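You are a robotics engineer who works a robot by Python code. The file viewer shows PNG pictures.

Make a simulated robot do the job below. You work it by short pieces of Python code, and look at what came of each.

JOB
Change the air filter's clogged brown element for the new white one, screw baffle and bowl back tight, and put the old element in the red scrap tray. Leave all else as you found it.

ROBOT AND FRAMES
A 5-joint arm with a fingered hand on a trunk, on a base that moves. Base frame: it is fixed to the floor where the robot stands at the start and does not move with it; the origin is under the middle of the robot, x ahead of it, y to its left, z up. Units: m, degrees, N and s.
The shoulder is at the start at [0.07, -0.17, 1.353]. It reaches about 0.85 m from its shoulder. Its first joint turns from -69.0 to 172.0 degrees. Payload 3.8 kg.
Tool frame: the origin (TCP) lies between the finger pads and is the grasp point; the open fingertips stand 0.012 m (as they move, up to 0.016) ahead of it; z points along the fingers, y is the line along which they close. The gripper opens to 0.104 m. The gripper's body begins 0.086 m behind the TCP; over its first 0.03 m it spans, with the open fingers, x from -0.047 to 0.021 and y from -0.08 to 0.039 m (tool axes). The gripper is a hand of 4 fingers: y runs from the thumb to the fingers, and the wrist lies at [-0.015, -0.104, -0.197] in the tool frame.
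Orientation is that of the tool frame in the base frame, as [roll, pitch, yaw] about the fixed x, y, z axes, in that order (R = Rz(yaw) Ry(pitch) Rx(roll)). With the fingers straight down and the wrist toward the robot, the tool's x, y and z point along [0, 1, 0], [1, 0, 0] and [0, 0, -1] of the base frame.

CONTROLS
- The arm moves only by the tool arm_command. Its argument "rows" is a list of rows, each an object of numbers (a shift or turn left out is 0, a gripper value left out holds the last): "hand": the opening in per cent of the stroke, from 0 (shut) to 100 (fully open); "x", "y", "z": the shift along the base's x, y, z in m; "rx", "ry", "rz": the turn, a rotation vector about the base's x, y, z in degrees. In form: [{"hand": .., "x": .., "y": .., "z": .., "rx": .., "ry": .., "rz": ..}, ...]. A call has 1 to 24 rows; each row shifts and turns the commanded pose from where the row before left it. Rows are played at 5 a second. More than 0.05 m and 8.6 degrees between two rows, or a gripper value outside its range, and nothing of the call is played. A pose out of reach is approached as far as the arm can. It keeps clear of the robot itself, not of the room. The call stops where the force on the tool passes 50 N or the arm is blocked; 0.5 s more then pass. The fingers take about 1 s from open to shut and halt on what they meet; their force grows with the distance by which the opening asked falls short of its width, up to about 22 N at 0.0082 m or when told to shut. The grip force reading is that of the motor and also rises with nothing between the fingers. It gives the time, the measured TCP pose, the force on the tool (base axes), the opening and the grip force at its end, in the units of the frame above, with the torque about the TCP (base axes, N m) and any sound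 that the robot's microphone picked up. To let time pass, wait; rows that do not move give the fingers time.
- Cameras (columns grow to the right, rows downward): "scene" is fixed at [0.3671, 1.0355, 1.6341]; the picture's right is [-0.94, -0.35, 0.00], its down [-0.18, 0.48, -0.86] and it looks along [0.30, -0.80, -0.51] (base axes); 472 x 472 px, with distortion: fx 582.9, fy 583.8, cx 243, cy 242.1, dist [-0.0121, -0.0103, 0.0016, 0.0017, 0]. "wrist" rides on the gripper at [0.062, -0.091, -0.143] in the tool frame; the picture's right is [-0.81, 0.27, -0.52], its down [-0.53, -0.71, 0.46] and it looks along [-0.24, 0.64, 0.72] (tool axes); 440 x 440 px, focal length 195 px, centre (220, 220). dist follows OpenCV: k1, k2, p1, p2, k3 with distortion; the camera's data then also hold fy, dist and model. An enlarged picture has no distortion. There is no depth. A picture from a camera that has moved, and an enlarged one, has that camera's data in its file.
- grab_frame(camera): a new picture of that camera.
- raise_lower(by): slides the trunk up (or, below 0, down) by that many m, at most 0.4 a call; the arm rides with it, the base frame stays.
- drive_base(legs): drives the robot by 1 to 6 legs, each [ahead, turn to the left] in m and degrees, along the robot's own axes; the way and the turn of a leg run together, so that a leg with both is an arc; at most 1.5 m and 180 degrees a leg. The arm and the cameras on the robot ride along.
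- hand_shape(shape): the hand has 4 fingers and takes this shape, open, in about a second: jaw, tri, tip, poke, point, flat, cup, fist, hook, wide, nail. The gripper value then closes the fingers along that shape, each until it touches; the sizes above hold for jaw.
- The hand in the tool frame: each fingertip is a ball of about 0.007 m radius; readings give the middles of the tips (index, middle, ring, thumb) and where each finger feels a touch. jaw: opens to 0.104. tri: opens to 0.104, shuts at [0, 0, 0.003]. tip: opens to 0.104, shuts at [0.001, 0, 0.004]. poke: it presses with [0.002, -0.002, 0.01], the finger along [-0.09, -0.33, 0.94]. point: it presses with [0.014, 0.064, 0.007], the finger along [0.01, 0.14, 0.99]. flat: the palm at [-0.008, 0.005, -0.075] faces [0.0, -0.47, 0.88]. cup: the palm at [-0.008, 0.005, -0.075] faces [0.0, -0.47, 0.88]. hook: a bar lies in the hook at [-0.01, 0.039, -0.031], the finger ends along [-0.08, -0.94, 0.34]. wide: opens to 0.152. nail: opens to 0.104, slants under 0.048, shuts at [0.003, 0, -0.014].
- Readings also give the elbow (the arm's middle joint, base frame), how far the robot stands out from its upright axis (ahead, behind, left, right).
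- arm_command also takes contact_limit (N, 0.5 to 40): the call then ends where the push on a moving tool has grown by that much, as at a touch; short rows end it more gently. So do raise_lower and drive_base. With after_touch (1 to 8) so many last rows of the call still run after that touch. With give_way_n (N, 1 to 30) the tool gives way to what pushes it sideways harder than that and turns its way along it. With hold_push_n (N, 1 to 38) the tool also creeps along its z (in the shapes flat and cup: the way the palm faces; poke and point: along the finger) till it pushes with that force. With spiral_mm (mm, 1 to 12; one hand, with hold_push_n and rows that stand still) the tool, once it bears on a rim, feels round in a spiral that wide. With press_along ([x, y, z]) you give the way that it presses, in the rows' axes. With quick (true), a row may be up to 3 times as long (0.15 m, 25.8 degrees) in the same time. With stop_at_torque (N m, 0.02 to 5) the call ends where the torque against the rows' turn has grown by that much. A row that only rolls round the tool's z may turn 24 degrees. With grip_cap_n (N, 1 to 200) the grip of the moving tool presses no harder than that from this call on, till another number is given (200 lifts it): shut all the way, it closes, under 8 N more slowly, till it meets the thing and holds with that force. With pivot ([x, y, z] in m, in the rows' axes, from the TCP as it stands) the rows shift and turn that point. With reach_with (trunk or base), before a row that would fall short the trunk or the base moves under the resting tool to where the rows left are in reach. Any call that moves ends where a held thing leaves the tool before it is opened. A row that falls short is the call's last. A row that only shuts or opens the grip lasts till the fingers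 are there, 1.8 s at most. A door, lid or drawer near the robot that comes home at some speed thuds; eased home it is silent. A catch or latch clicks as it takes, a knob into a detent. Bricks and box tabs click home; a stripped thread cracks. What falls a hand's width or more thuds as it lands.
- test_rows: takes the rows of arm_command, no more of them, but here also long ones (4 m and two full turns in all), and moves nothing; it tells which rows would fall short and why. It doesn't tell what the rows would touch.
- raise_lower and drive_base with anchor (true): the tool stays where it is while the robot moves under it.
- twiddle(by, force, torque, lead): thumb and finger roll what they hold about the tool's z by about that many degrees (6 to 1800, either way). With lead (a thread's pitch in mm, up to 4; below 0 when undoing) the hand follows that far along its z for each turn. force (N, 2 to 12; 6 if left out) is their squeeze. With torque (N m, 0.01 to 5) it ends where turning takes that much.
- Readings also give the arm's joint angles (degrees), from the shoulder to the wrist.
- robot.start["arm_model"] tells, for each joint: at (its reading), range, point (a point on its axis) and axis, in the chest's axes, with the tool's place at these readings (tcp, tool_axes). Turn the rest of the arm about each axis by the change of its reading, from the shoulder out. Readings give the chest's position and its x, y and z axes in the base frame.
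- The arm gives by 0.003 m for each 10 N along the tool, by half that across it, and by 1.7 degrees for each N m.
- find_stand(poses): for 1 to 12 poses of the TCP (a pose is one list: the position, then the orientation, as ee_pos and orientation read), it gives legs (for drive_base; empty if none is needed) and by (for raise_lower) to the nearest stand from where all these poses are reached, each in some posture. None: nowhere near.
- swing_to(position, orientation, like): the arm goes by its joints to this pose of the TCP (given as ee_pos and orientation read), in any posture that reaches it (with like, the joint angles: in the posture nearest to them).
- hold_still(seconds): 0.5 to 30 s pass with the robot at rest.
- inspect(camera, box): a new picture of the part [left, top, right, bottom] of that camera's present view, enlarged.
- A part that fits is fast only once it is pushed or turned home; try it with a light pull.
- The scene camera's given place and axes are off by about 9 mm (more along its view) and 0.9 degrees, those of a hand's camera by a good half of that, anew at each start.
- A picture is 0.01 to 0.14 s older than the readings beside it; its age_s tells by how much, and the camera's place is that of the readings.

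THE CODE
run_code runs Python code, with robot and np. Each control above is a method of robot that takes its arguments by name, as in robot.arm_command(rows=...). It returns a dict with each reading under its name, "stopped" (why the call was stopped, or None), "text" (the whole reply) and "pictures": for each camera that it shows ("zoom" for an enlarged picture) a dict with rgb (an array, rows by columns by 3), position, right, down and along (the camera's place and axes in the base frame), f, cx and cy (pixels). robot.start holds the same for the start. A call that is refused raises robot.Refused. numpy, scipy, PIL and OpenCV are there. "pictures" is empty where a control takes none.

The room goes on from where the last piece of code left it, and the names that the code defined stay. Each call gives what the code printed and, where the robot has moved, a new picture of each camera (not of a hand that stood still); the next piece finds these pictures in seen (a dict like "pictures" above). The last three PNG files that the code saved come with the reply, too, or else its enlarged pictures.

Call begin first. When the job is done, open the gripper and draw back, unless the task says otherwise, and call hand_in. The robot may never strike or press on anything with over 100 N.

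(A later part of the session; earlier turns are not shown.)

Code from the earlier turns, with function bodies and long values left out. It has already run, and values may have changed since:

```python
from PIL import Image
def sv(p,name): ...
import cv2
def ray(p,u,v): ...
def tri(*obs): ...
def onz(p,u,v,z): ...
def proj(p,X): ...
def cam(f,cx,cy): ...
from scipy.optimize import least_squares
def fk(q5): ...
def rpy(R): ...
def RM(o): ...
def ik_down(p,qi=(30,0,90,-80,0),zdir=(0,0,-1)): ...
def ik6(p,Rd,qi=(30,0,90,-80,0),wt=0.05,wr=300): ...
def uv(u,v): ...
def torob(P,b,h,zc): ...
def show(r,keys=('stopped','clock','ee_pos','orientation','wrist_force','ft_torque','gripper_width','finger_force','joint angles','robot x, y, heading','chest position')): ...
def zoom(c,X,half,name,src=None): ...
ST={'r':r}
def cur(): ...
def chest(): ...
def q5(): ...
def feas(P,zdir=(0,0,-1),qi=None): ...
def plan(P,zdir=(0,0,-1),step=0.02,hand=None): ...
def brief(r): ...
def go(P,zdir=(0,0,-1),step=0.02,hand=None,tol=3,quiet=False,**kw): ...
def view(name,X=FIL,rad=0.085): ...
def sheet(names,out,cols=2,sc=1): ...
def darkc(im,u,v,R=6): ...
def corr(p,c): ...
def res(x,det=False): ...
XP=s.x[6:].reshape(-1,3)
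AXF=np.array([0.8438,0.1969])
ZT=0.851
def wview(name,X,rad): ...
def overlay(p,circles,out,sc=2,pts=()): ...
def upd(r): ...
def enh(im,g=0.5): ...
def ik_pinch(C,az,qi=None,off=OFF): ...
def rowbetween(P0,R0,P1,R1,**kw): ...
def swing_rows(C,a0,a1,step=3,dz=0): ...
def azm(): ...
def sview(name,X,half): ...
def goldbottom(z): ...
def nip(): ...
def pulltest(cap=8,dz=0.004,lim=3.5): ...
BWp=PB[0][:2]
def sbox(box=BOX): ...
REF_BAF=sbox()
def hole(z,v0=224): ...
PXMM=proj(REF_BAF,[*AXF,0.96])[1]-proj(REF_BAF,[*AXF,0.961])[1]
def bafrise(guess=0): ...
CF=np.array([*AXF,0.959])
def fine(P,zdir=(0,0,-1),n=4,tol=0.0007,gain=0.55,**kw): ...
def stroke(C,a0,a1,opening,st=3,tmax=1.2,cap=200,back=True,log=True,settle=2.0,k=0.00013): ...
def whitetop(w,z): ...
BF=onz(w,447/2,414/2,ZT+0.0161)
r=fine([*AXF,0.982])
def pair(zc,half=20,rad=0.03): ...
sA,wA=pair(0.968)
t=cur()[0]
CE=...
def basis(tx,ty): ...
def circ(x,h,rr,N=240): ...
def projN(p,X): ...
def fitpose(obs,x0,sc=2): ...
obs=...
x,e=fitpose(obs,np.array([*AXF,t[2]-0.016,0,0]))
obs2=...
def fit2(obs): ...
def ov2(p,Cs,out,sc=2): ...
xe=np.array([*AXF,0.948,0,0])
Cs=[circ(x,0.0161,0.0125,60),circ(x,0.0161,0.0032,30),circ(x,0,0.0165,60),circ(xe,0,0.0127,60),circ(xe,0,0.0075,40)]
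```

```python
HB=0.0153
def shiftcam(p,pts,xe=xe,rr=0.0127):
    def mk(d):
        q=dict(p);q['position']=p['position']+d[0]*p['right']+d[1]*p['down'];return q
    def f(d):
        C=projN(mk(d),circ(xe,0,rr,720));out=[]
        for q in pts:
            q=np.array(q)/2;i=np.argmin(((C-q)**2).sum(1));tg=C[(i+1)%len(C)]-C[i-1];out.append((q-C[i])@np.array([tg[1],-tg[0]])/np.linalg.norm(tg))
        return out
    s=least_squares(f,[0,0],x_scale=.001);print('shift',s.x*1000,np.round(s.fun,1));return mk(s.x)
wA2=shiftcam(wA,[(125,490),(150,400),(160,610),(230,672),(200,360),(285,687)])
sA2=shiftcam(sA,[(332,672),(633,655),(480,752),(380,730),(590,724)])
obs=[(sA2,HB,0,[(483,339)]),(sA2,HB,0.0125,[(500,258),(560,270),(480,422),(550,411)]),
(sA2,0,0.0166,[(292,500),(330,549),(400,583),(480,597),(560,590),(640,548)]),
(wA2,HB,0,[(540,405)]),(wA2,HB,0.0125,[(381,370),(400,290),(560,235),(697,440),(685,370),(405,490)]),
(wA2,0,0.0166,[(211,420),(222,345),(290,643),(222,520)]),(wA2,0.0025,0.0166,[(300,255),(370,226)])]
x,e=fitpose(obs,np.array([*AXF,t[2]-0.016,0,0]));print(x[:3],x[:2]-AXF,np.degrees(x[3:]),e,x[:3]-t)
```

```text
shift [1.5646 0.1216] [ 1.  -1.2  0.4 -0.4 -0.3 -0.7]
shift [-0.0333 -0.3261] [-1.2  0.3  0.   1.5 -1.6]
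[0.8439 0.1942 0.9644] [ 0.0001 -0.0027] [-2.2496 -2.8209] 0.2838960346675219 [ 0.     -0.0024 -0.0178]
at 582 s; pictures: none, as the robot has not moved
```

```python
ZD=(-0.036,-0.045,-1);tg=AXF+[0.0009,0.003]
r=go([*tg,0.980],zdir=ZD);r=fine([*tg,0.9785],zdir=ZD)
p=cur()[0]
r=upd(robot.arm_command(rows=[{'z':-0.001}]*12,contact_limit=2.0));brief(r)
r=upd(robot.hold_still(seconds=0.6));brief(r);print(r['mean force'],r['fingertips'])
x_=bafrise(5);print(x_[:2])
sA,wA=pair(0.962);sv(wA,'w.png')
```

```text
t 583.2 p [0.8437, 0.1999, 0.9798] o [-178.1, 2.8, 88.9] F [-0.8, -0.8, 0.2] T [0.01, 0.0, -0.01] w 0.0158 6.3 q [21.8, -2.7, 110.0, -96.8, -9.2] cz 1.32  
t 586.0 p [0.8448, 0.1996, 0.978] o [-177.8, 2.7, 88.4] F [-0.1, 0.3, -0.2] T [0.0, 0.01, 0.03] w 0.0158 7.3 q [21.8, -2.6, 109.8, -96.8, -8.8] cz 1.32  
t 588.9 p [0.8435, 0.1989, 0.9693] o [-177.8, 2.7, 88.4] F [0.8, -1.0, -2.1] T [0.02, -0.04, -0.01] w 0.0169 7.1 q [20.9, -2.5, 109.0, -95.1, -8.9] cz 1.3199 STOP stopped in row 12: the force on the tool changed by as much as was asked; the commanded pose now lies on the row's line, as far along as the tool got
t 589.5 p [0.8443, 0.1989, 0.9709] o [-178.0, 2.7, 88.6] F [0.9, 0.2, 0.2] T [-0.03, 0.0, 0.01] w 0.017 7.2 q [21.0, -2.6, 109.1, -95.1, -8.9] cz 1.32  
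[0.07, -0.57, -2.13] [[0.0103, 0.0135, 0.0036], [-0.0087, 0.0159, 0.0041], [-0.0248, -0.0046, -0.0661], [0.0002, -0.0178, 0.0033]]
(np.float64(5.26), np.float64(-0.66))
at 590 s; pictures: scene, wrist, ps.png, w.png
```

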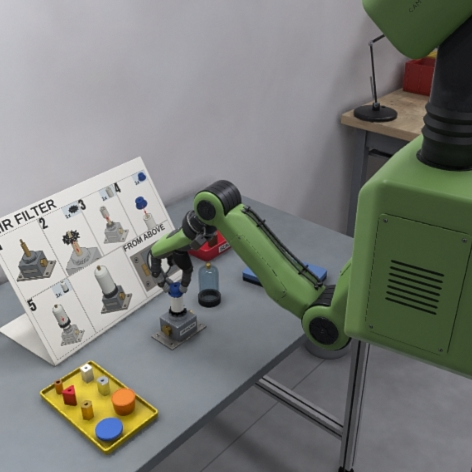

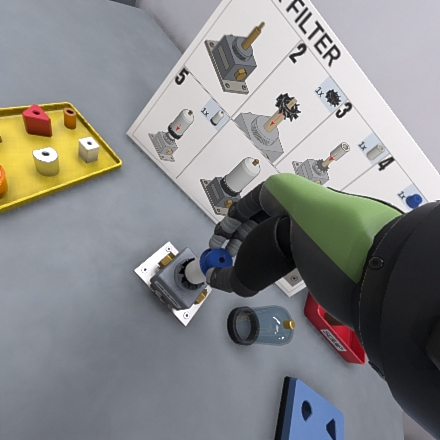

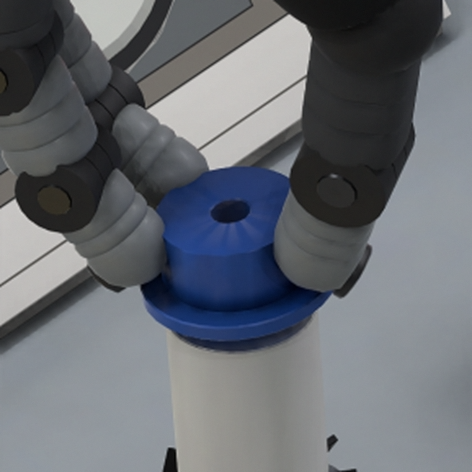

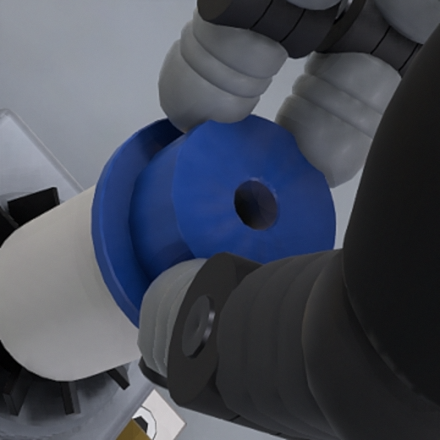

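```python
r=upd(robot.arm_command(rows=[{'hand':28},{},{'hand':42},{}]));print(bafrise(5)[:2])
p=cur()[0];r=go([p[0],p[1],1.005],zdir=ZD,step=0.008);r=go([*AXF,1.01]);r=upd(robot.hold_still(seconds=0.5))
print(bafrise(5)[:2])
sA,wA=pair(0.958)
xb=np.array([*AXF,0.9480+0.0045,0,0])
Cs=[circ(xb,HB,0.0125,60),circ(xb,HB,0.0032,30),circ(xb,0,0.0166,60),circ(xe,-0.036,0.0127,60)]
ov2(sA,Cs,'o2.png');ov2(wA,Cs,'o1.png')
```

```text
(np.float64(3.87), np.float64(-0.16))
t 593.5 p [0.8439, 0.1996, 1.003] o [-177.9, 2.6, 88.8] F [0.0, -0.5, 1.3] T [-0.01, 0.0, -0.02] w 0.0416 0.1 q [24.3, -2.7, 111.7, -101.2, -9.0] cz 1.32  
t 594.3 p [0.8443, 0.196, 1.0118] o [-179.9, 0.2, 83.7] F [0.5, -0.3, -0.3] T [0.01, 0.0, 0.01] w 0.0416 0.1 q [23.7, -1.9, 113.8, -100.6, -3.3] cz 1.32  
(np.float64(3.85), np.float64(-0.16))
at 595 s; pictures: scene, wrist, ps.png, o2.png, o1.png
```

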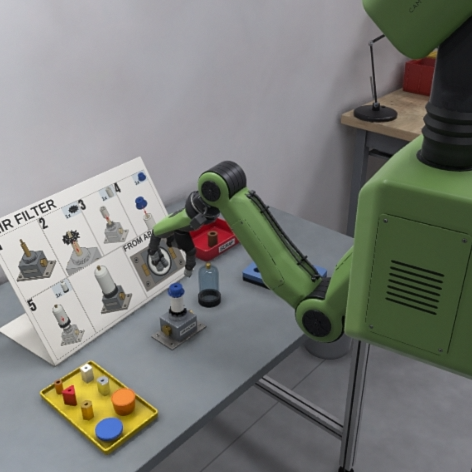

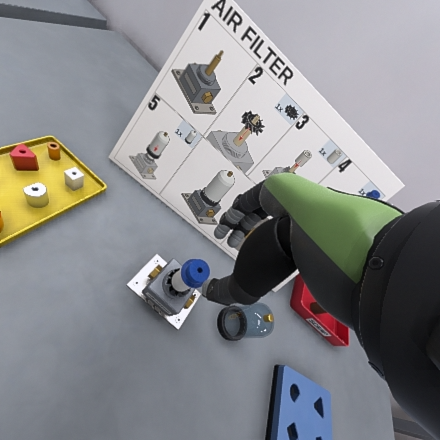

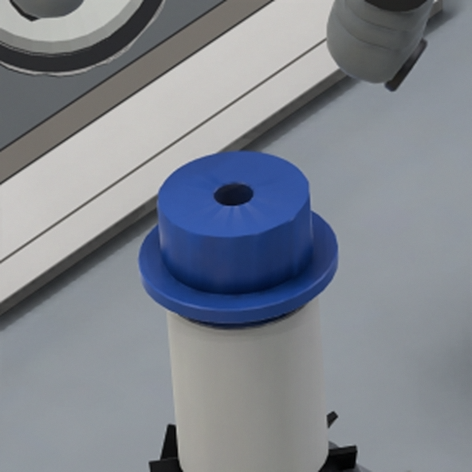

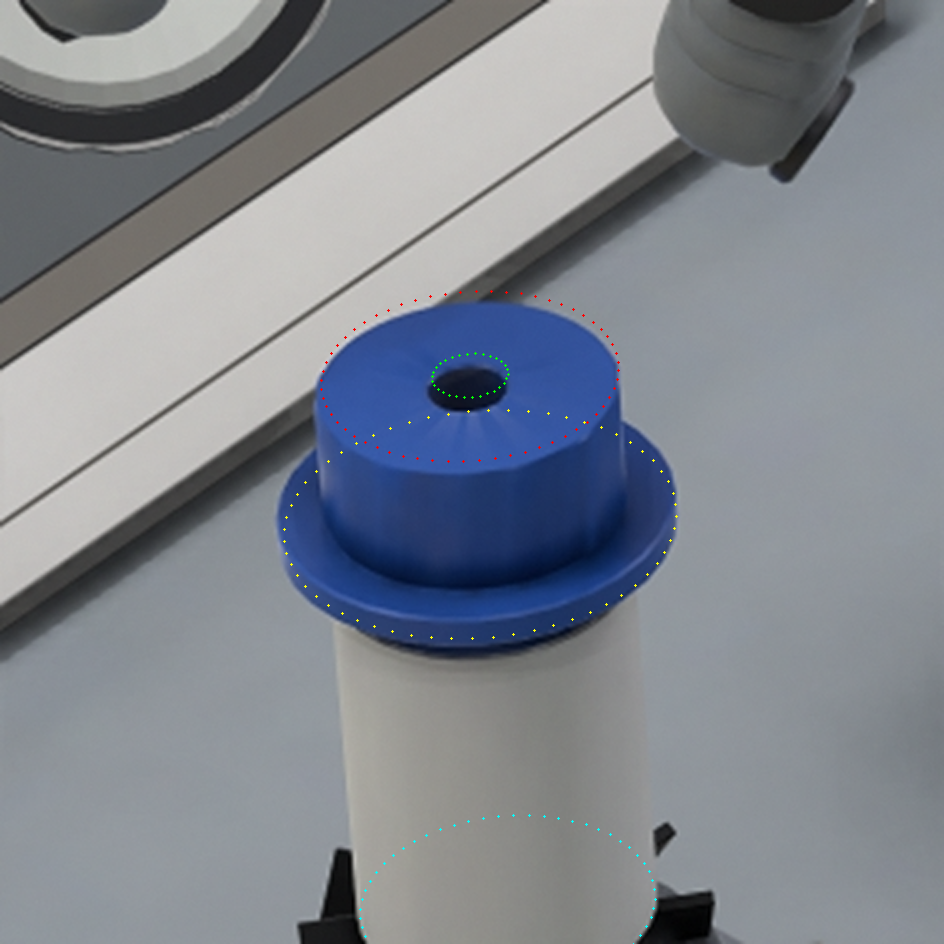

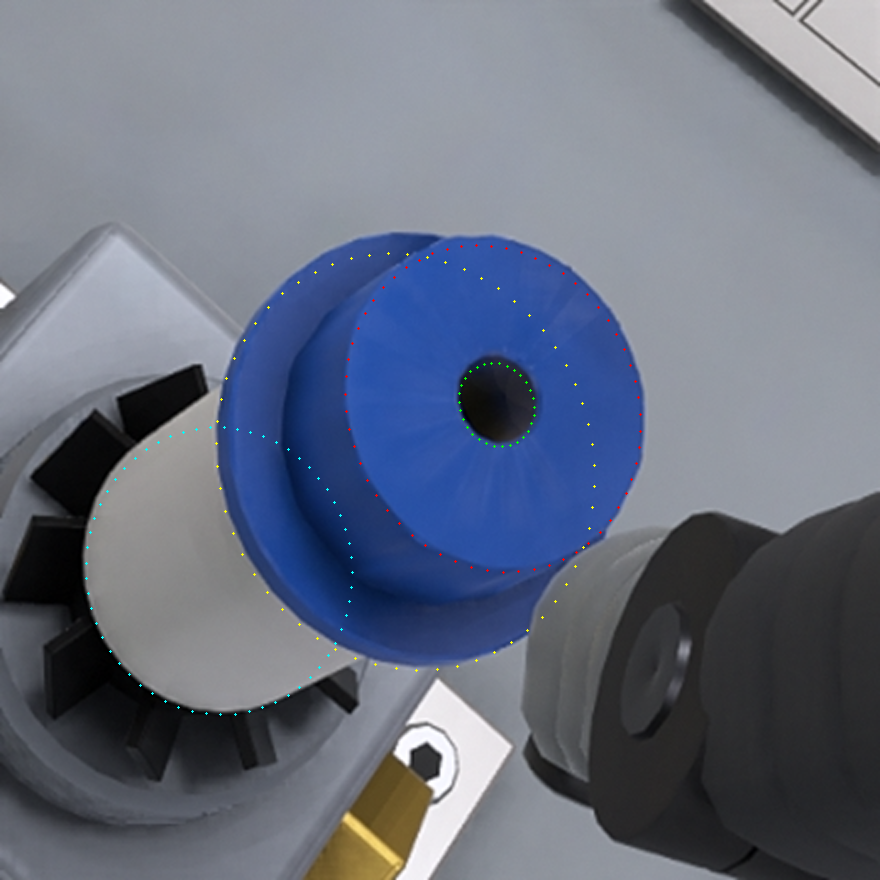

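```python
r=upd(robot.hand_shape(shape='tip'))
r=upd(robot.arm_command(rows=[{'hand':36},{}],grip_cap_n=200))
r=go([*AXF,0.9665],step=0.006,contact_limit=3);r=fine([*AXF,0.966])
az0=np.degrees(np.arctan2(*feas([*AXF,0.965])[0][[1,0],1]));print(az0)
r=upd(robot.twiddle(by=240,force=5));print(r['text']);x_=bafrise(3);print(x_[:2]);sv(x_[2],'b1.png');rise=x_[0]
```

```text
t 600.1 p [0.8435, 0.1972, 0.9669] o [179.6, 0.1, 83.3] F [-0.6, 0.1, 0.0] T [0.01, -0.02, 0.03] w 0.0372 0.0 q [18.7, -1.8, 110.8, -92.1, -3.0] cz 1.32  
t 603.5 p [0.8435, 0.1968, 0.9662] o [-179.7, -0.1, 83.3] F [0.8, -0.7, -0.3] T [0.02, 0.01, -0.02] w 0.0372 0.0 q [19.3, -1.8, 110.0, -92.6, -2.8] cz 1.32  
-6.742627815790345
clock: 620.8
ee_pos: [0.8435, 0.1971, 0.9661]
orientation: [-179.7, -0.1, 83.3]
wrist_force: [-0.5, 0.0, -0.6]
mean force: [-0.37, 0.13, 0.04]
ft_torque: [0.0, 0.04, 0.02]
gripper_width: 0.0241
finger_force: 0.0
shape: tip
fingertips: [[0.0069, 0.0203, 0.0037], [-0.0088, -0.0024, -0.0484], [-0.0255, -0.0061, -0.057], [-0.0063, -0.0197, 0.0046]]
joint angles: [19.3, -1.9, 0.0, 110.0, 0.0, -92.6, -2.8]
elbow: [0.5051, 0.2359, 1.0108]
trunk travel left (down, up): [-0.771, 0.169]
robot x, y, heading: [0.3229, 0.4277, -9.8]
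stands out: [0.597, 0.272, 0.309, 0.309]
chest position: [0.325, 0.4277, 1.32]
chest axes: [[0.9858, -0.1681, 0.0], [0.1681, 0.9858, 0.0001], [0.0, -0.0001, 1.0]]
fingers rolled: 238.0
strokes: 7
(np.float64(3.18), np.float64(-0.2))
at 621 s; pictures: scene, wrist, b1.png
```

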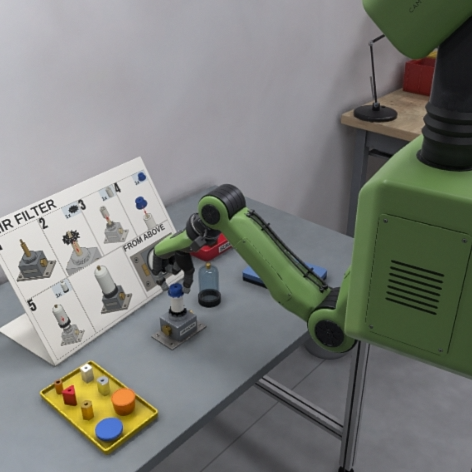

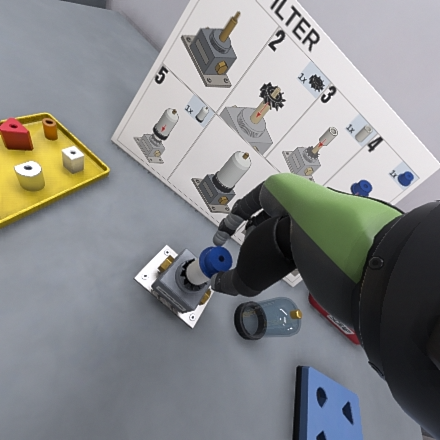

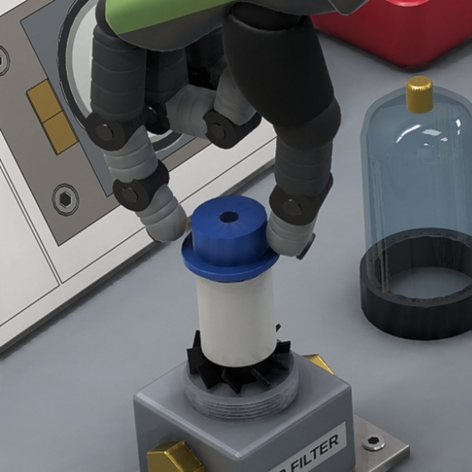

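```python
for i in range(6):
    r=upd(robot.arm_command(rows=[{'hand':33},{}]))
    fine([*AXF,0.9622+max(rise-0.5,0)/1000])
    r=upd(robot.twiddle(by=270,force=6));x_=bafrise(max(rise-1,0));print(r['fingers rolled'],r['strokes'],r['stopped'],x_[:2])
    d=rise-x_[0];rise=x_[0]
    if r['stopped'] or d<0.3: break
sv(x_[2],'b1.png')
```

```text
t 625.9 p [0.8439, 0.1973, 0.9659] o [179.9, 0.1, 83.5] F [-0.4, 0.0, 0.3] T [0.01, -0.01, 0.0] w 0.0328 0.2 q [19.0, -1.9, 110.0, -91.9, -3.1] cz 1.32  
267.0 7 None (np.float64(2.16), np.float64(-0.17))
t 647.9 p [0.8433, 0.1958, 0.9639] o [-179.9, 0.1, 83.5] F [0.2, 0.6, -0.1] T [-0.01, 0.01, -0.01] w 0.0318 0.0 q [18.9, -1.9, 110.1, -92.1, -3.2] cz 1.32  
269.0 7 None (np.float64(1.12), np.float64(-0.07))
t 669.9 p [0.843, 0.1974, 0.9632] o [-179.7, 0.0, 83.3] F [-0.4, 0.0, 0.3] T [0.03, -0.01, 0.02] w 0.0336 0.0 q [18.9, -1.8, 109.9, -92.1, -2.9] cz 1.32  
270.0 9 None (np.float64(0.16), np.float64(-0.03))
t 695.9 p [0.8438, 0.1955, 0.9624] o [179.8, 0.0, 83.3] F [0.3, 0.6, 0.4] T [0.0, -0.02, -0.03] w 0.0324 0.0 q [18.5, -1.8, 109.9, -91.3, -3.0] cz 1.32  
57.0 2 it turns too hard, or the strokes slip, at about 0.22 N m (np.float64(0.06), np.float64(-0.05))
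at 703 s; pictures: scene, wrist, b1.png
```

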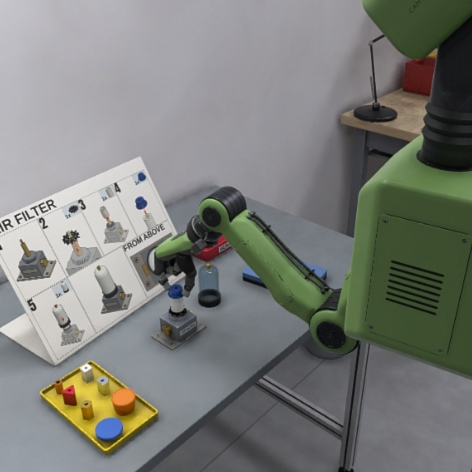

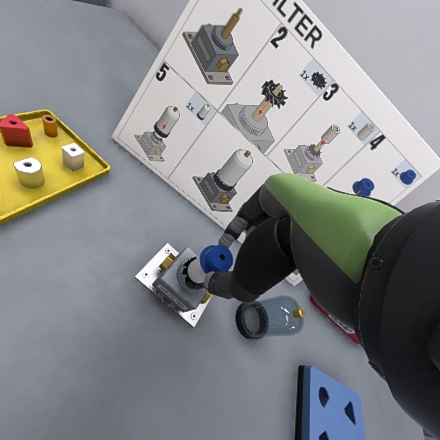

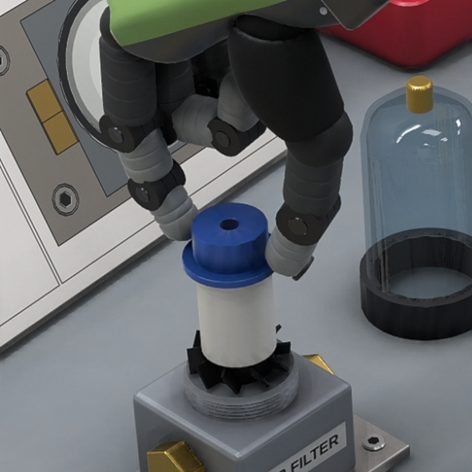

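```python
r=upd(robot.arm_command(rows=[{'hand':34},{}]))
go([*AXF,0.9625]);fine([*AXF,0.9625])
stroke(CF,15,-27,34,st=3,tmax=0.37)
for i in range(3): print(bafrise()[:2])
```

```text
t 704.9 p [0.8442, 0.1975, 0.9614] o [-179.9, 0.1, 83.3] F [-0.3, 0.0, 0.3] T [0.01, 0.03, -0.02] w 0.0356 0.1 q [18.7, -1.9, 109.6, -91.5, -2.9] cz 1.318  
t 709.2 p [0.8425, 0.1974, 0.9623] o [-179.5, 0.1, 83.4] F [0.3, 0.3, -0.5] T [-0.06, 0.01, 0.01] w 0.0356 0.1 q [18.8, -1.8, 109.8, -92.0, -3.1] cz 1.318  
t 711.3 p [0.8426, 0.1962, 0.9619] o [179.9, 10.0, 98.1] F [0.7, -0.7, -0.3] T [-0.01, -0.04, -0.03] w 0.0356 0.0 q [18.2, -3.2, 110.2, -90.2, -21.2] cz 1.318  
grip 21.6 [-0.0002, 0.0153, 0.0045] [0.0002, -0.0174, 0.0024] [1.25, -3.16, 0.77] [0.01, -0.12, -0.03]
12 12.2 F [0.77, -3.24, -0.02] T [0.01, -0.09, 0.0] 22.3 [-0.0002, 0.0153, 0.0045] [-0.0011, -0.0185, 0.0019] None []
9 9.4 F [-0.35, -2.74, 0.08] T [0.0, -0.1, 0.05] 21.7 [-0.0002, 0.0153, 0.0045] [-0.0011, -0.0185, 0.0019] None []
6 6.2 F [-0.21, -2.43, 0.04] T [0.0, -0.11, 0.07] 22.0 [0.0, 0.0147, 0.0042] [-0.0018, -0.018, 0.0019] None []
3 3.4 F [0.35, -3.95, 0.39] T [-0.04, -0.1, 0.1] 22.1 [0.0016, 0.0144, 0.0038] [-0.0016, -0.0179, 0.0025] None []
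0 0.2 F [1.15, -3.02, -1.6] T [-0.01, -0.09, 0.04] 21.5 [0.0018, 0.0164, 0.0036] [-0.0007, -0.0178, 0.0014] None []
-3 -2.9 F [-0.41, -2.63, 0.37] T [-0.04, -0.1, 0.14] 21.7 [0.0018, 0.0164, 0.0036] [0.0019, -0.018, 0.0021] None []
-6 -5.9 F [0.06, -0.57, -1.38] T [-0.05, -0.09, 0.19] 21.8 [0.0035, 0.0159, 0.0037] [0.0019, -0.018, 0.0021] None []
-9 -8.5 F [-0.31, -0.15, -2.03] T [-0.01, -0.05, 0.23] 21.7 [0.0015, 0.016, 0.0042] [0.0007, -0.0178, 0.0023] None []
-12 -11.5 F [-1.22, -1.43, 1.14] T [-0.05, -0.08, 0.19] 21.8 [0.0021, 0.0152, 0.0043] [0.0017, -0.0179, 0.0017] None []
-15 -14.7 F [-0.35, 0.05, -0.03] T [0.01, -0.04, 0.25] 22.0 [0.0021, 0.0152, 0.0043] [0.0017, -0.0179, 0.0017] None []
-18 -17.6 F [-1.09, 1.32, -0.32] T [-0.05, -0.03, 0.28] 21.8 [0.0003, 0.0152, 0.0039] [0.0034, -0.0182, 0.002] None []
-21 -20.7 F [-0.93, 1.35, -0.05] T [-0.05, -0.04, 0.29] 22.3 [0.0003, 0.0152, 0.0039] [0.001, -0.0178, 0.0028] None []
-24 -23.7 F [0.17, 2.55, 0.23] T [-0.05, -0.08, 0.31] 22.2 [0.0013, 0.0153, 0.0041] [0.0006, -0.0179, 0.0022] None []
-27 -26.7 F [0.64, 1.63, 1.65] T [-0.04, -0.11, 0.3] 22.3 [0.0013, 0.0153, 0.0041] [0.0006, -0.0179, 0.0022] None []
shift [-0.0001 -0.0023 -0.0003]
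t 733.7 p [0.8436, 0.1957, 0.9626] o [179.9, 0.1, 83.1] F [0.6, 0.1, 0.5] T [0.01, 0.02, 0.02] w 0.0342 0.1 q [18.8, -1.7, 109.8, -91.7, -2.8] cz 1.3186  
(np.float64(0.05), np.float64(-0.04))
(np.float64(0.05), np.float64(-0.04))
(np.float64(0.05), np.float64(-0.03))
at 734 s; pictures: scene, wrist, 703_zoom.png, 704_zoom.png, 705_zoom.png
```

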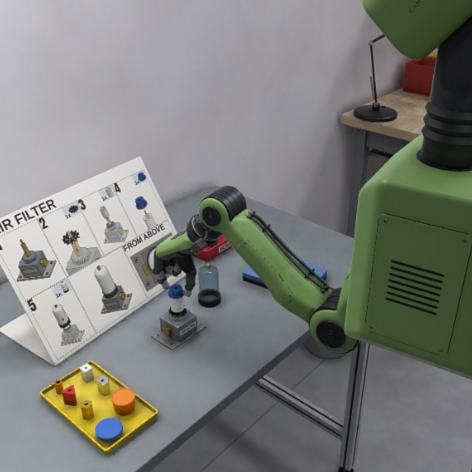

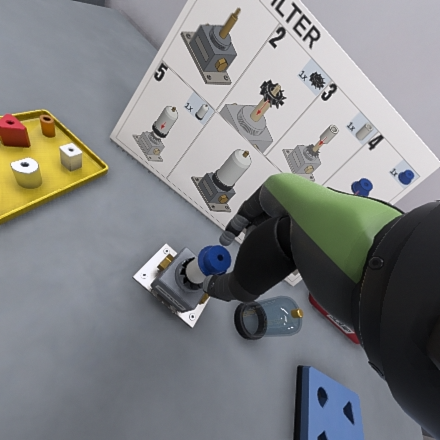

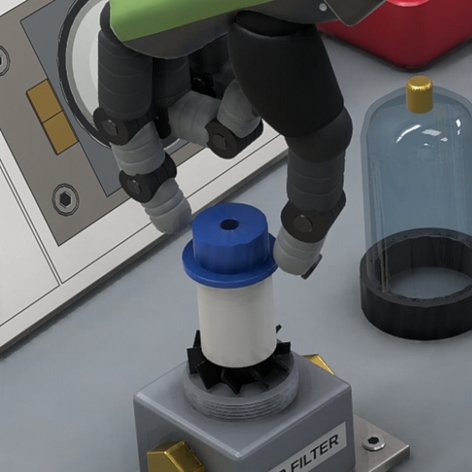

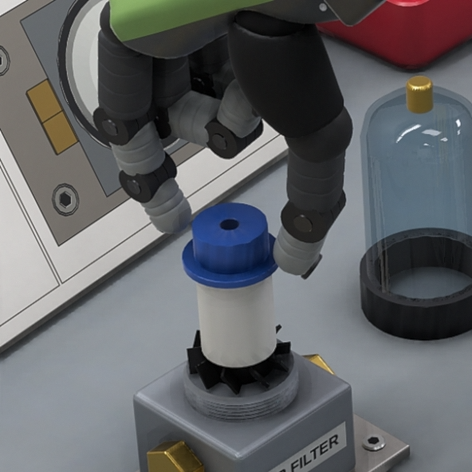

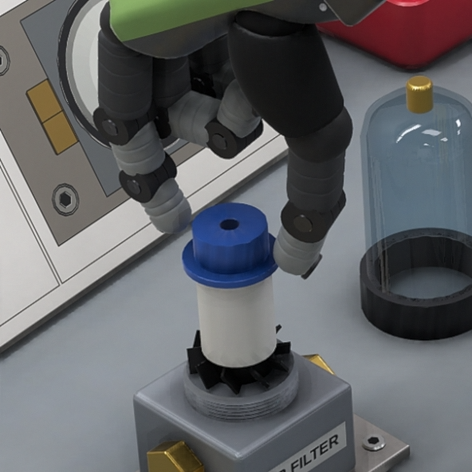

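```python
def edgev(z,u0,u1,v0,v1):
    im=z['rgb'].astype(float);b=(im[...,2]-im[...,0])/(im.sum(2)+30)
    prof=b[v0:v1,u0:u1].mean(1);t=(prof[:2].mean()+prof[-2:].mean())/2
    i=np.where((prof[:-1]-t)*(prof[1:]-t)<=0)[0][0];return v0+i+(t-prof[i])/(prof[i+1]-prof[i])
def toprise(z): return round((edgev(REF_BAF,224,240,197,210)-edgev(z,224,240,197,210))/PXMM,3)
print(toprise(sbox()))
go([*AXF,0.9625]);fine([*AXF,0.9625])
stroke(CF,15,-33,34,st=4,tmax=0.37)
x_=bafrise();print(x_[:2],toprise(x_[2]));sv(x_[2],'b1.png')
```

```text
-0.297
t 734.4 p [0.8441, 0.1962, 0.9623] o [-180.0, 0.2, 83.6] F [-0.2, 0.0, -0.3] T [-0.03, -0.02, -0.02] w 0.0342 0.1 q [18.7, -1.9, 109.8, -91.6, -3.3] cz 1.3186  
t 734.9 p [0.844, 0.1963, 0.9622] o [-180.0, 0.2, 83.6] F [0.0, 0.2, 0.1] T [0.0, 0.02, 0.01] w 0.0342 0.0 q [18.7, -1.9, 109.8, -91.7, -3.3] cz 1.3186  
t 736.9 p [0.8444, 0.1969, 0.9626] o [-179.7, 9.9, 98.7] F [0.3, -0.2, 0.6] T [0.0, 0.03, -0.01] w 0.0342 0.1 q [18.5, -3.3, 109.9, -90.8, -21.7] cz 1.3186  
grip 21.9 [-0.0001, 0.017, 0.0033] [0.0003, -0.0175, 0.0023] [1.1, -1.47, 2.15] [0.0, -0.12, 0.02]
11 11.4 F [-0.31, -1.24, -0.82] T [0.04, -0.06, 0.07] 22.0 [0.0016, 0.0167, 0.0049] [-0.0015, -0.0185, 0.0026] None []
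7 7.7 F [-0.67, -2.05, -0.13] T [-0.01, -0.12, 0.15] 21.9 [0.001, 0.0152, 0.0041] [-0.003, -0.018, 0.0029] None []
3 3.9 F [1.04, -2.54, 0.14] T [0.03, -0.14, 0.22] 21.8 [0.001, 0.0152, 0.0041] [-0.003, -0.018, 0.0029] None []
-1 -0.2 F [0.25, -3.84, 0.7] T [0.02, -0.12, 0.26] 21.9 [0.0017, 0.0158, 0.0043] [-0.003, -0.018, 0.0029] None []
-5 -4.3 F [0.83, -6.09, -0.16] T [-0.06, -0.1, 0.33] 22.3 [0.0017, 0.0158, 0.0043] [-0.0015, -0.0175, 0.0035] None []
-9 -8.8 F [6.45, -0.58, 0.23] T [-0.02, -0.05, 0.03] 22.1 [0.0007, 0.0082, 0.0026] [0.0118, 0.0118, -0.0073] stopped in row 5: the held thing left the tool; the commanded pose is now the measured one []
shift [ 0.0003 -0.0022  0.0002]
t 752.4 p [0.8618, 0.2028, 0.9656] o [178.8, -0.5, 83.2] F [33.8, 15.4, -0.6] T [0.05, -0.11, -0.31] w 0.0321 0.0 q [20.1, -2.4, 108.3, -89.9, -2.5] cz 1.3187  
(np.float64(2.09), np.float64(-2.02)) -1.597
at 752 s; pictures: scene, wrist, b1.png
```

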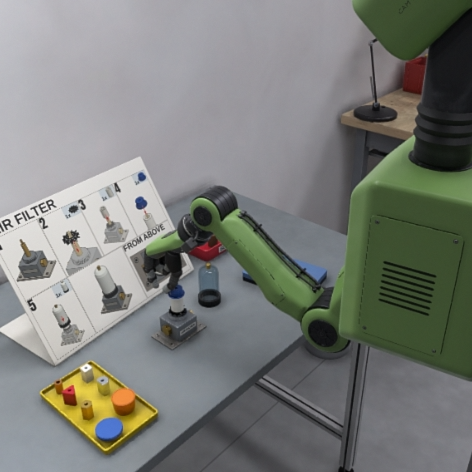

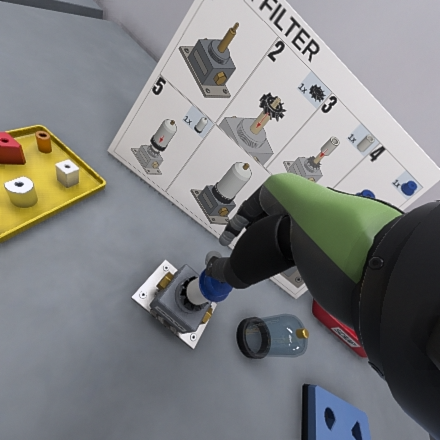

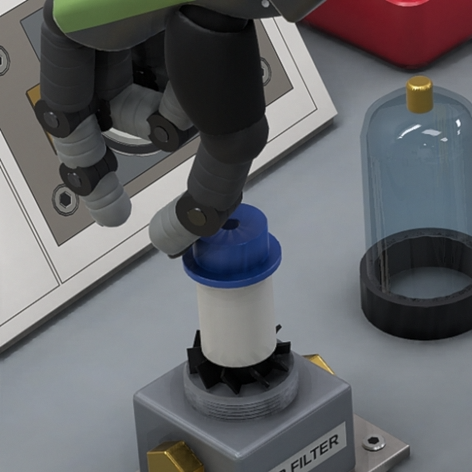

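```python
print(ST['r']['text'])
r=upd(robot.arm_command(rows=[{'hand':10,'x':0.004,'y':0.002},{'x':0.003,'y':0.002,'z':0.002},{},{}],grip_cap_n=5));print(r['text'])
sv(sbox(),'b1.png')
```

```text
clock: 752.4
ee_pos: [0.8618, 0.2028, 0.9656]
orientation: [178.8, -0.5, 83.2]
wrist_force: [33.8, 15.4, -0.6]
mean force: [32.66, 15.61, -0.36]
ft_torque: [0.05, -0.11, -0.31]
gripper_width: 0.0321
finger_force: 0.0
shape: tip
fingertips: [[0.0011, 0.025, 0.0033], [-0.0093, -0.0027, -0.0483], [-0.0249, -0.0074, -0.0558], [0.0074, -0.006, -0.0014]]
touch: [-, -, -, [0.0025, -0.0116, 0.003]]
joint angles: [20.1, -2.4, 0.0, 108.3, 0.0, -89.9, -2.5]
elbow: [0.5123, 0.242, 1.0108]
joints allow a turn about the tool's z of: [0.0, 0.0]
trunk travel left (down, up): [-0.771, 0.169]
robot x, y, heading: [0.3229, 0.4276, -9.8]
stands out: [0.616, 0.272, 0.309, 0.309]
chest position: [0.3314, 0.4309, 1.3187]
chest axes: [[0.9858, -0.168, -0.0056], [0.1679, 0.9858, -0.0039], [0.0061, 0.0029, 1.0]]
clock: 753.7
ee_pos: [0.8611, 0.2037, 0.9655]
orientation: [179.4, -0.7, 83.7]
wrist_force: [13.1, 8.3, -1.4]
mean force: [10.37, 6.26, -1.43]
ft_torque: [0.03, -0.04, -0.12]
gripper_width: 0.0082
finger_force: 0.0
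shape: tip
fingertips: [[0.0006, 0.0118, 0.0043], [-0.0094, -0.0048, -0.0476], [-0.0249, -0.0074, -0.0558], [0.0067, -0.0034, 0.0004]]
touch: [-, -, -, [0.0001, -0.0097, 0.004]]
joint angles: [20.7, -2.8, 0.0, 107.3, 0.0, -90.4, -3.0]
elbow: [0.5127, 0.243, 1.0133]
joints allow a turn about the tool's z of: [0.0, 0.0]
trunk travel left (down, up): [-0.771, 0.169]
robot x, y, heading: [0.323, 0.4276, -9.8]
stands out: [0.609, 0.272, 0.309, 0.309]
chest position: [0.3273, 0.4305, 1.3184]
chest axes: [[0.9858, -0.1679, -0.0022], [0.1679, 0.9858, -0.0018], [0.0025, 0.0014, 1.0]]
at 754 s; pictures: scene, wrist, b1.png
```

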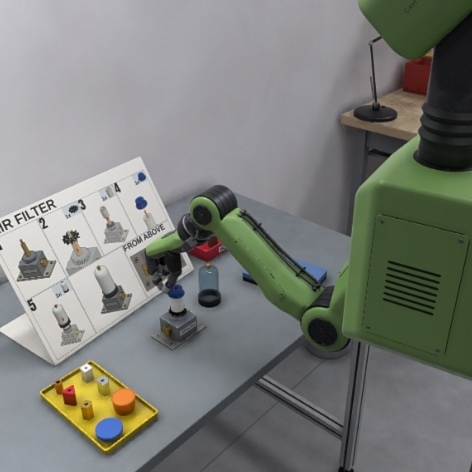

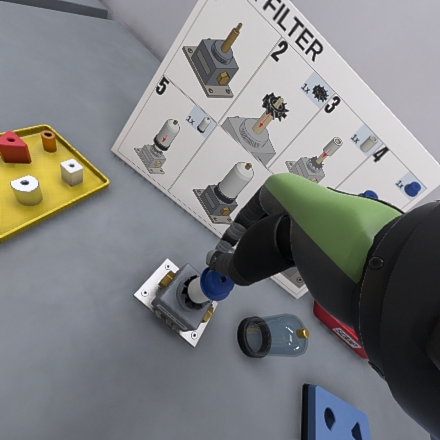

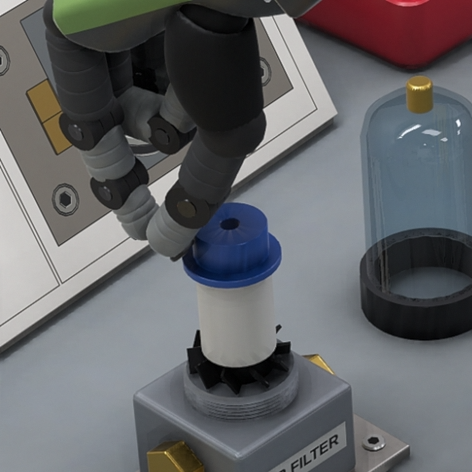

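```python
r=upd(robot.arm_command(rows=[{'x':0.004,'y':0.003},{'x':0.003,'y':0.002},{},{}]));brief(r);print(r.get('touch'))
r=upd(robot.arm_command(rows=[{'z':0.005}]*8+[{},{}],contact_limit=5));brief(r)
r=upd(robot.arm_command(rows=[{'hand':40},{}],grip_cap_n=200))
r=go([*AXF,1.01]);r=upd(robot.hold_still(seconds=0.6));print(r['fingertips'],r['robot x, y, heading'],r['chest position'])
x_=bafrise();print(x_[:2],toprise(x_[2]))
Image.fromarray(np.hstack([cv2.resize(i['rgb'][180:440,110:370],None,fx=2,fy=2,interpolation=cv2.INTER_CUBIC) for i in (REF_BAF,x_[2])])).save('cmp.png')
sv(wview('w',[*AXF,0.94],0.04),'w.png')
```

```text
t 754.6 p [0.8672, 0.2078, 0.968] o [179.3, -0.8, 83.9] F [19.5, 12.8, 1.1] T [0.07, -0.07, -0.17] w 0.0094 0.0 q [21.3, -3.1, 106.5, -90.1, -3.0] cz 1.3178  
[None, None, None, [-0.0028, -0.0157, 0.0054]]
t 755.5 p [0.8712, 0.2103, 0.9679] o [178.6, -1.6, 83.4] F [16.6, 14.0, -3.6] T [0.07, -0.19, -0.24] w 0.0108 0.1 q [21.5, -3.4, 106.1, -89.1, -2.3] cz 1.3184 STOP stopped in row 2: the force on the tool changed by as much as was asked; the commanded pose now lies on the row's line, as far along as the tool got
t 758.6 p [0.8307, 0.1931, 1.0132] o [-178.7, 0.9, 83.9] F [0.4, -0.3, 0.3] T [-0.01, 0.0, 0.01] w 0.0411 0.0 q [23.1, -1.3, 115.7, -103.0, -3.7] cz 1.3181  
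[[-0.0009, 0.0287, 0.0045], [-0.0089, -0.0027, -0.0476], [-0.0249, -0.0074, -0.0558], [-0.0005, -0.0292, 0.0032]] [0.3229, 0.4277, -9.8] [0.3247, 0.428, 1.3181]
(np.float64(0.03), np.float64(-0.02)) -0.157
at 759 s; pictures: scene, wrist, cmp.png, w.png
```

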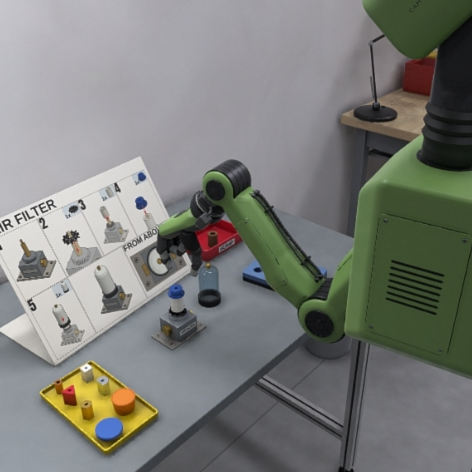

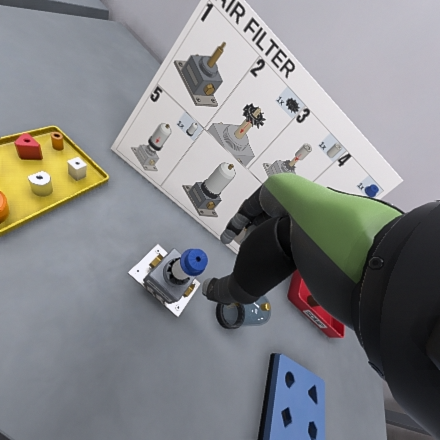

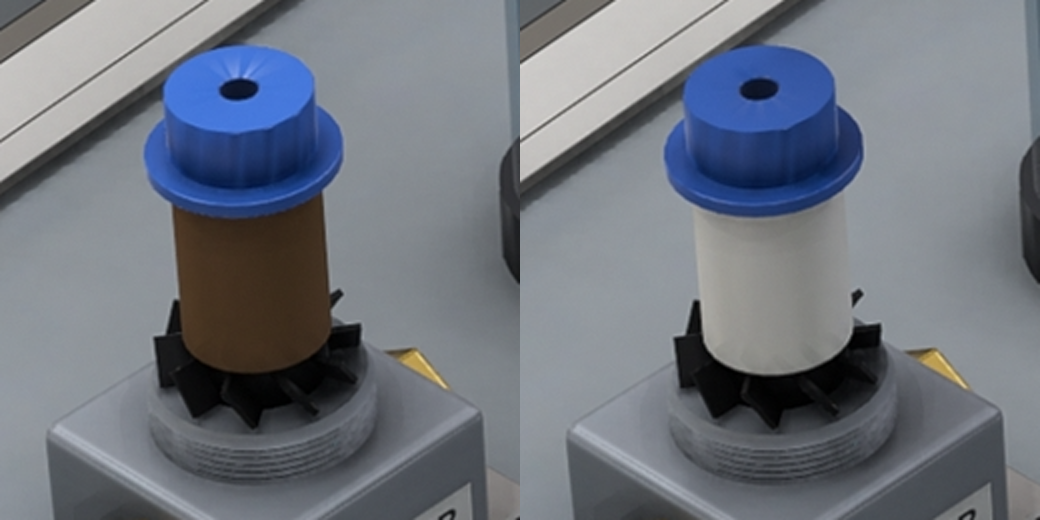

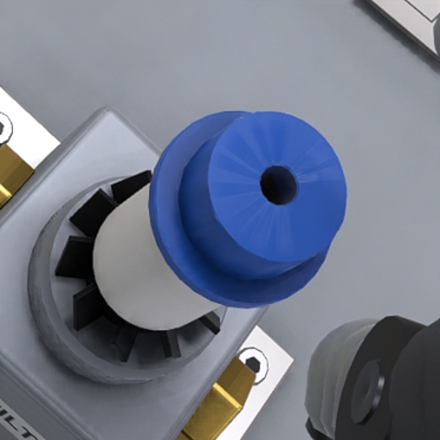

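```python
r=go([*AXF,0.99],hand=36);r=fine([*AXF,0.985])
r=go([*AXF,0.9625],step=0.005,contact_limit=3);r=fine([*AXF,0.9625])
r=upd(robot.twiddle(by=60,force=12));print(r['fingers rolled'],r['strokes'],r['stopped']);brief(r);print(r['fingertips'])
r=upd(robot.arm_command(rows=[{'hand':40},{}],contact_limit=5));brief(r)
p=cur()[0];r=go([p[0],p[1],1.01],step=0.008,contact_limit=4)
x_=bafrise();print(x_[:2]);sv(x_[2],'b1.png')
```

```text
t 760.2 p [0.8423, 0.1969, 0.9895] o [-179.9, -0.1, 83.2] F [-0.3, -0.2, -0.2] T [0.01, 0.01, -0.01] w 0.0354 0.1 q [21.4, -1.8, 112.2, -96.8, -2.8] cz 1.3181  
t 764.4 p [0.8438, 0.1967, 0.9849] o [-179.9, -0.1, 83.2] F [-0.4, 0.3, 0.6] T [-0.01, 0.03, -0.01] w 0.0354 0.0 q [20.9, -1.8, 111.6, -95.7, -2.8] cz 1.3181  
t 765.8 p [0.8458, 0.1951, 0.9613] o [179.7, 0.0, 83.2] F [0.1, -0.6, 0.4] T [0.0, 0.01, 0.02] w 0.0354 0.0 q [18.5, -1.7, 109.8, -91.1, -3.0] cz 1.3181  
t 770.4 p [0.8442, 0.1971, 0.9632] o [179.9, -0.1, 83.1] F [-0.4, 0.3, -1.1] T [0.01, -0.01, -0.02] w 0.0354 0.0 q [18.5, -1.8, 109.9, -91.4, -2.8] cz 1.3181  
36.0 2 it turns too hard, or the strokes slip, at about 0.37 N m
t 777.5 p [0.843, 0.1967, 0.9623] o [179.9, -0.1, 83.1] F [0.7, 0.2, 0.1] T [-0.01, 0.0, 0.01] w 0.0319 0.0 q [18.4, -1.9, 110.1, -91.4, -2.8] cz 1.3181 STOP it turns too hard, or the strokes slip, at about 0.37 N m
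[[0.0041, 0.0221, 0.0044], [-0.0077, -0.0033, -0.0505], [-0.0254, -0.0058, -0.0587], [-0.0028, -0.0221, 0.0026]]
t 778.2 p [0.8431, 0.1968, 0.9624] o [179.9, -0.1, 83.1] F [0.0, 0.0, -0.3] T [0.01, 0.06, -0.01] w 0.0412 0.1 q [18.4, -1.8, 110.1, -91.4, -2.8] cz 1.3181  
t 780.5 p [0.8454, 0.1969, 1.0096] o [179.9, -0.1, 83.1] F [-0.2, 0.9, 0.5] T [0.04, 0.0, 0.02] w 0.041 0.1 q [23.4, -1.9, 113.5, -99.9, -2.6] cz 1.3181  
(np.float64(0.01), np.float64(-0.02))
at 781 s; pictures: scene, wrist, b1.png
```

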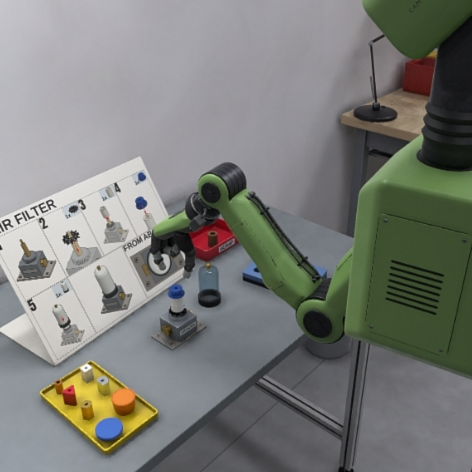

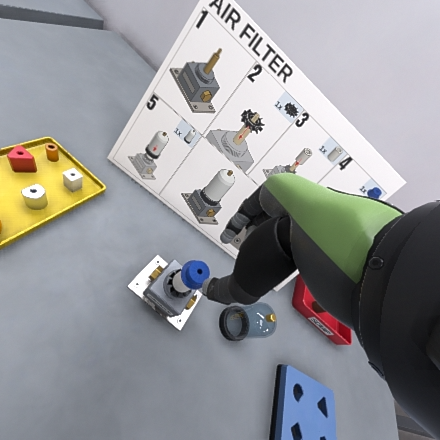

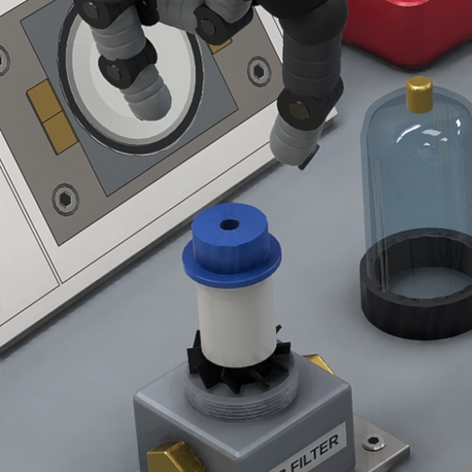

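```python
r=go([*BWp,1.01],step=0.015,hand=62);r=go([*BWp,0.975],step=0.01);r=fine([*BWp,0.972])
w=wview('bw',[*BWp,0.91],0.06)
_=overlay(w,[(*BWp,ZT,0.0258),(*BWp,ZT+0.015,0.0258),(*BWp,ZT+0.0985,0.004)],'o1.png');print(BWp)
```

```text
t 782.8 p [0.829, 0.0732, 1.0102] o [-179.4, 0.2, 56.4] F [0.0, 0.8, 1.0] T [-0.03, 0.03, -0.01] w 0.0647 0.0 q [24.6, 14.2, 110.3, -101.2, 22.0] cz 1.3181  
t 784.0 p [0.8303, 0.0712, 0.9723] o [179.9, -0.1, 57.1] F [0.3, 0.1, -0.2] T [0.03, 0.0, -0.02] w 0.0647 0.0 q [20.5, 14.1, 107.4, -93.6, 22.5] cz 1.3181  
t 788.0 p [0.8288, 0.0713, 0.9729] o [-179.7, 0.1, 57.1] F [0.1, 0.2, 0.1] T [0.0, 0.0, 0.01] w 0.0647 0.1 q [20.8, 14.1, 107.4, -94.1, 22.3] cz 1.3181  
[0.8299 0.0718]
at 788 s; pictures: scene, wrist, o1.png
```

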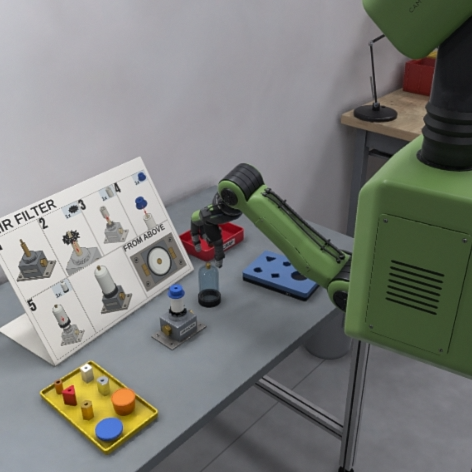

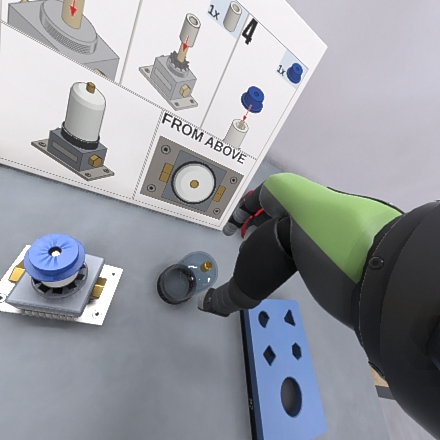

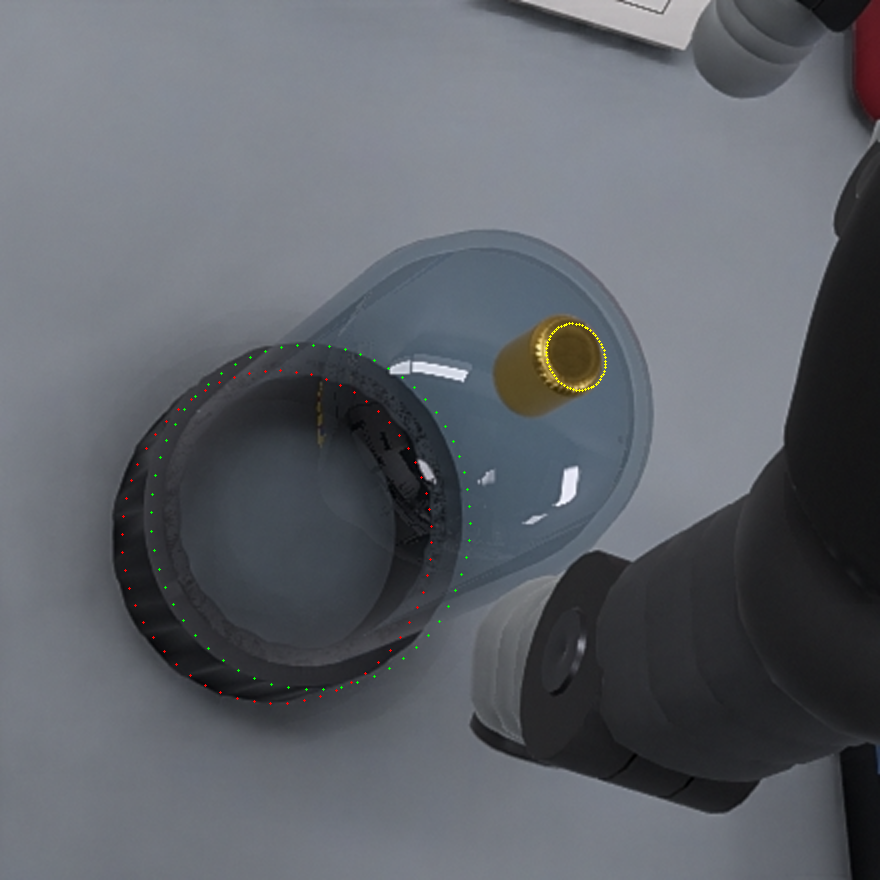

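```python
tg=BWp+[0.0006,0.0006]
r=go([*tg,0.927],step=0.005,contact_limit=2.5);r=fine([*tg,0.9263],contact_limit=2.5)
r=upd(robot.arm_command(rows=[{'hand':0},{},{}],grip_cap_n=9));brief(r);print(r['fingertips'],r.get('touch'),r['mean force'])
GB2=cur();DZ=GB2[0][2]-ZT;print(DZ)
p=cur()[0];r=go(p+[0,0,0.02],step=0.004);r=upd(robot.hold_still(seconds=0.6));print(r['mean force'],r['gripper_width'])
assert r['gripper_width']>0.03
r=go([p[0],p[1],1.06],step=0.012);r=go([*AXF,1.06],step=0.012);r=fine([*AXF,1.052])
sA=sview('ps',[*AXF,1.0],40);wA=wview('pw',[*AXF,1.0],0.06);t=cur()[0]
CE=[(*AXF,t[2]-DZ,0.0258),(*AXF,t[2]-DZ+0.015,0.0258),(*AXF,t[2]-DZ+0.0985,0.004),(*AXF,0.9633,0.0032)]
_=overlay(sA,CE,'o2.png');_=overlay(wA,CE,'o1.png',pts=XP[:4])
```

```text
t 788.7 p [0.8289, 0.0715, 0.9729] o [-179.7, 0.1, 57.1] F [-0.7, -0.3, 0.1] T [0.03, 0.0, 0.02] w 0.0647 0.0 q [20.8, 14.1, 107.4, -94.1, 22.3] cz 1.3181  
t 792.0 p [0.8301, 0.0719, 0.9263] o [-179.8, -0.1, 58.4] F [0.0, 0.1, -0.3] T [-0.01, -0.02, 0.01] w 0.0647 0.1 q [17.0, 13.5, 102.5, -85.1, 22.0] cz 1.3181  
t 793.9 p [0.8302, 0.0716, 0.9252] o [-179.8, -0.1, 58.5] F [0.7, 0.2, 0.2] T [-0.01, 0.0, -0.01] w 0.04 8.7 q [17.0, 13.4, 102.4, -85.1, 21.9] cz 1.3181  
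[[-0.0004, 0.0243, 0.0045], [-0.0072, -0.0032, -0.0531], [-0.0258, -0.0076, -0.0608], [-0.0002, -0.0293, 0.0033]] [[-0.0002, 0.0202, 0.0042], None, None, [-0.0003, -0.0251, 0.003]] [-0.04, 0.08, 0.06]
0.07420000000000004
t 795.6 p [0.8277, 0.0724, 0.9454] o [-179.9, 0.2, 58.2] F [-0.5, 0.3, -0.5] T [-0.05, -0.03, 0.01] w 0.0381 8.7 q [18.1, 13.7, 104.9, -88.7, 21.8] cz 1.3181  
[-0.46, 0.16, -0.9] 0.0381
t 798.9 p [0.8322, 0.0715, 1.0598] o [179.7, -0.2, 55.3] F [-0.1, 0.0, -0.5] T [0.01, -0.02, 0.0] w 0.0381 8.7 q [30.6, 14.8, 112.4, -108.4, 21.6] cz 1.3181  
t 802.0 p [0.8444, 0.1977, 1.0586] o [-180.0, -0.3, 83.1] F [-0.1, -1.0, -0.5] T [-0.01, 0.02, -0.01] w 0.038 8.8 q [29.6, -2.0, 116.3, -108.8, -2.3] cz 1.3181  
t 803.8 p [0.844, 0.1971, 1.0525] o [179.9, -0.1, 83.4] F [-0.5, 0.4, -0.1] T [0.0, -0.03, 0.01] w 0.038 9.1 q [28.8, -2.0, 116.0, -107.7, -2.7] cz 1.3181
at 804 s; pictures: scene, wrist, ps.png, o2.png, o1.png
```

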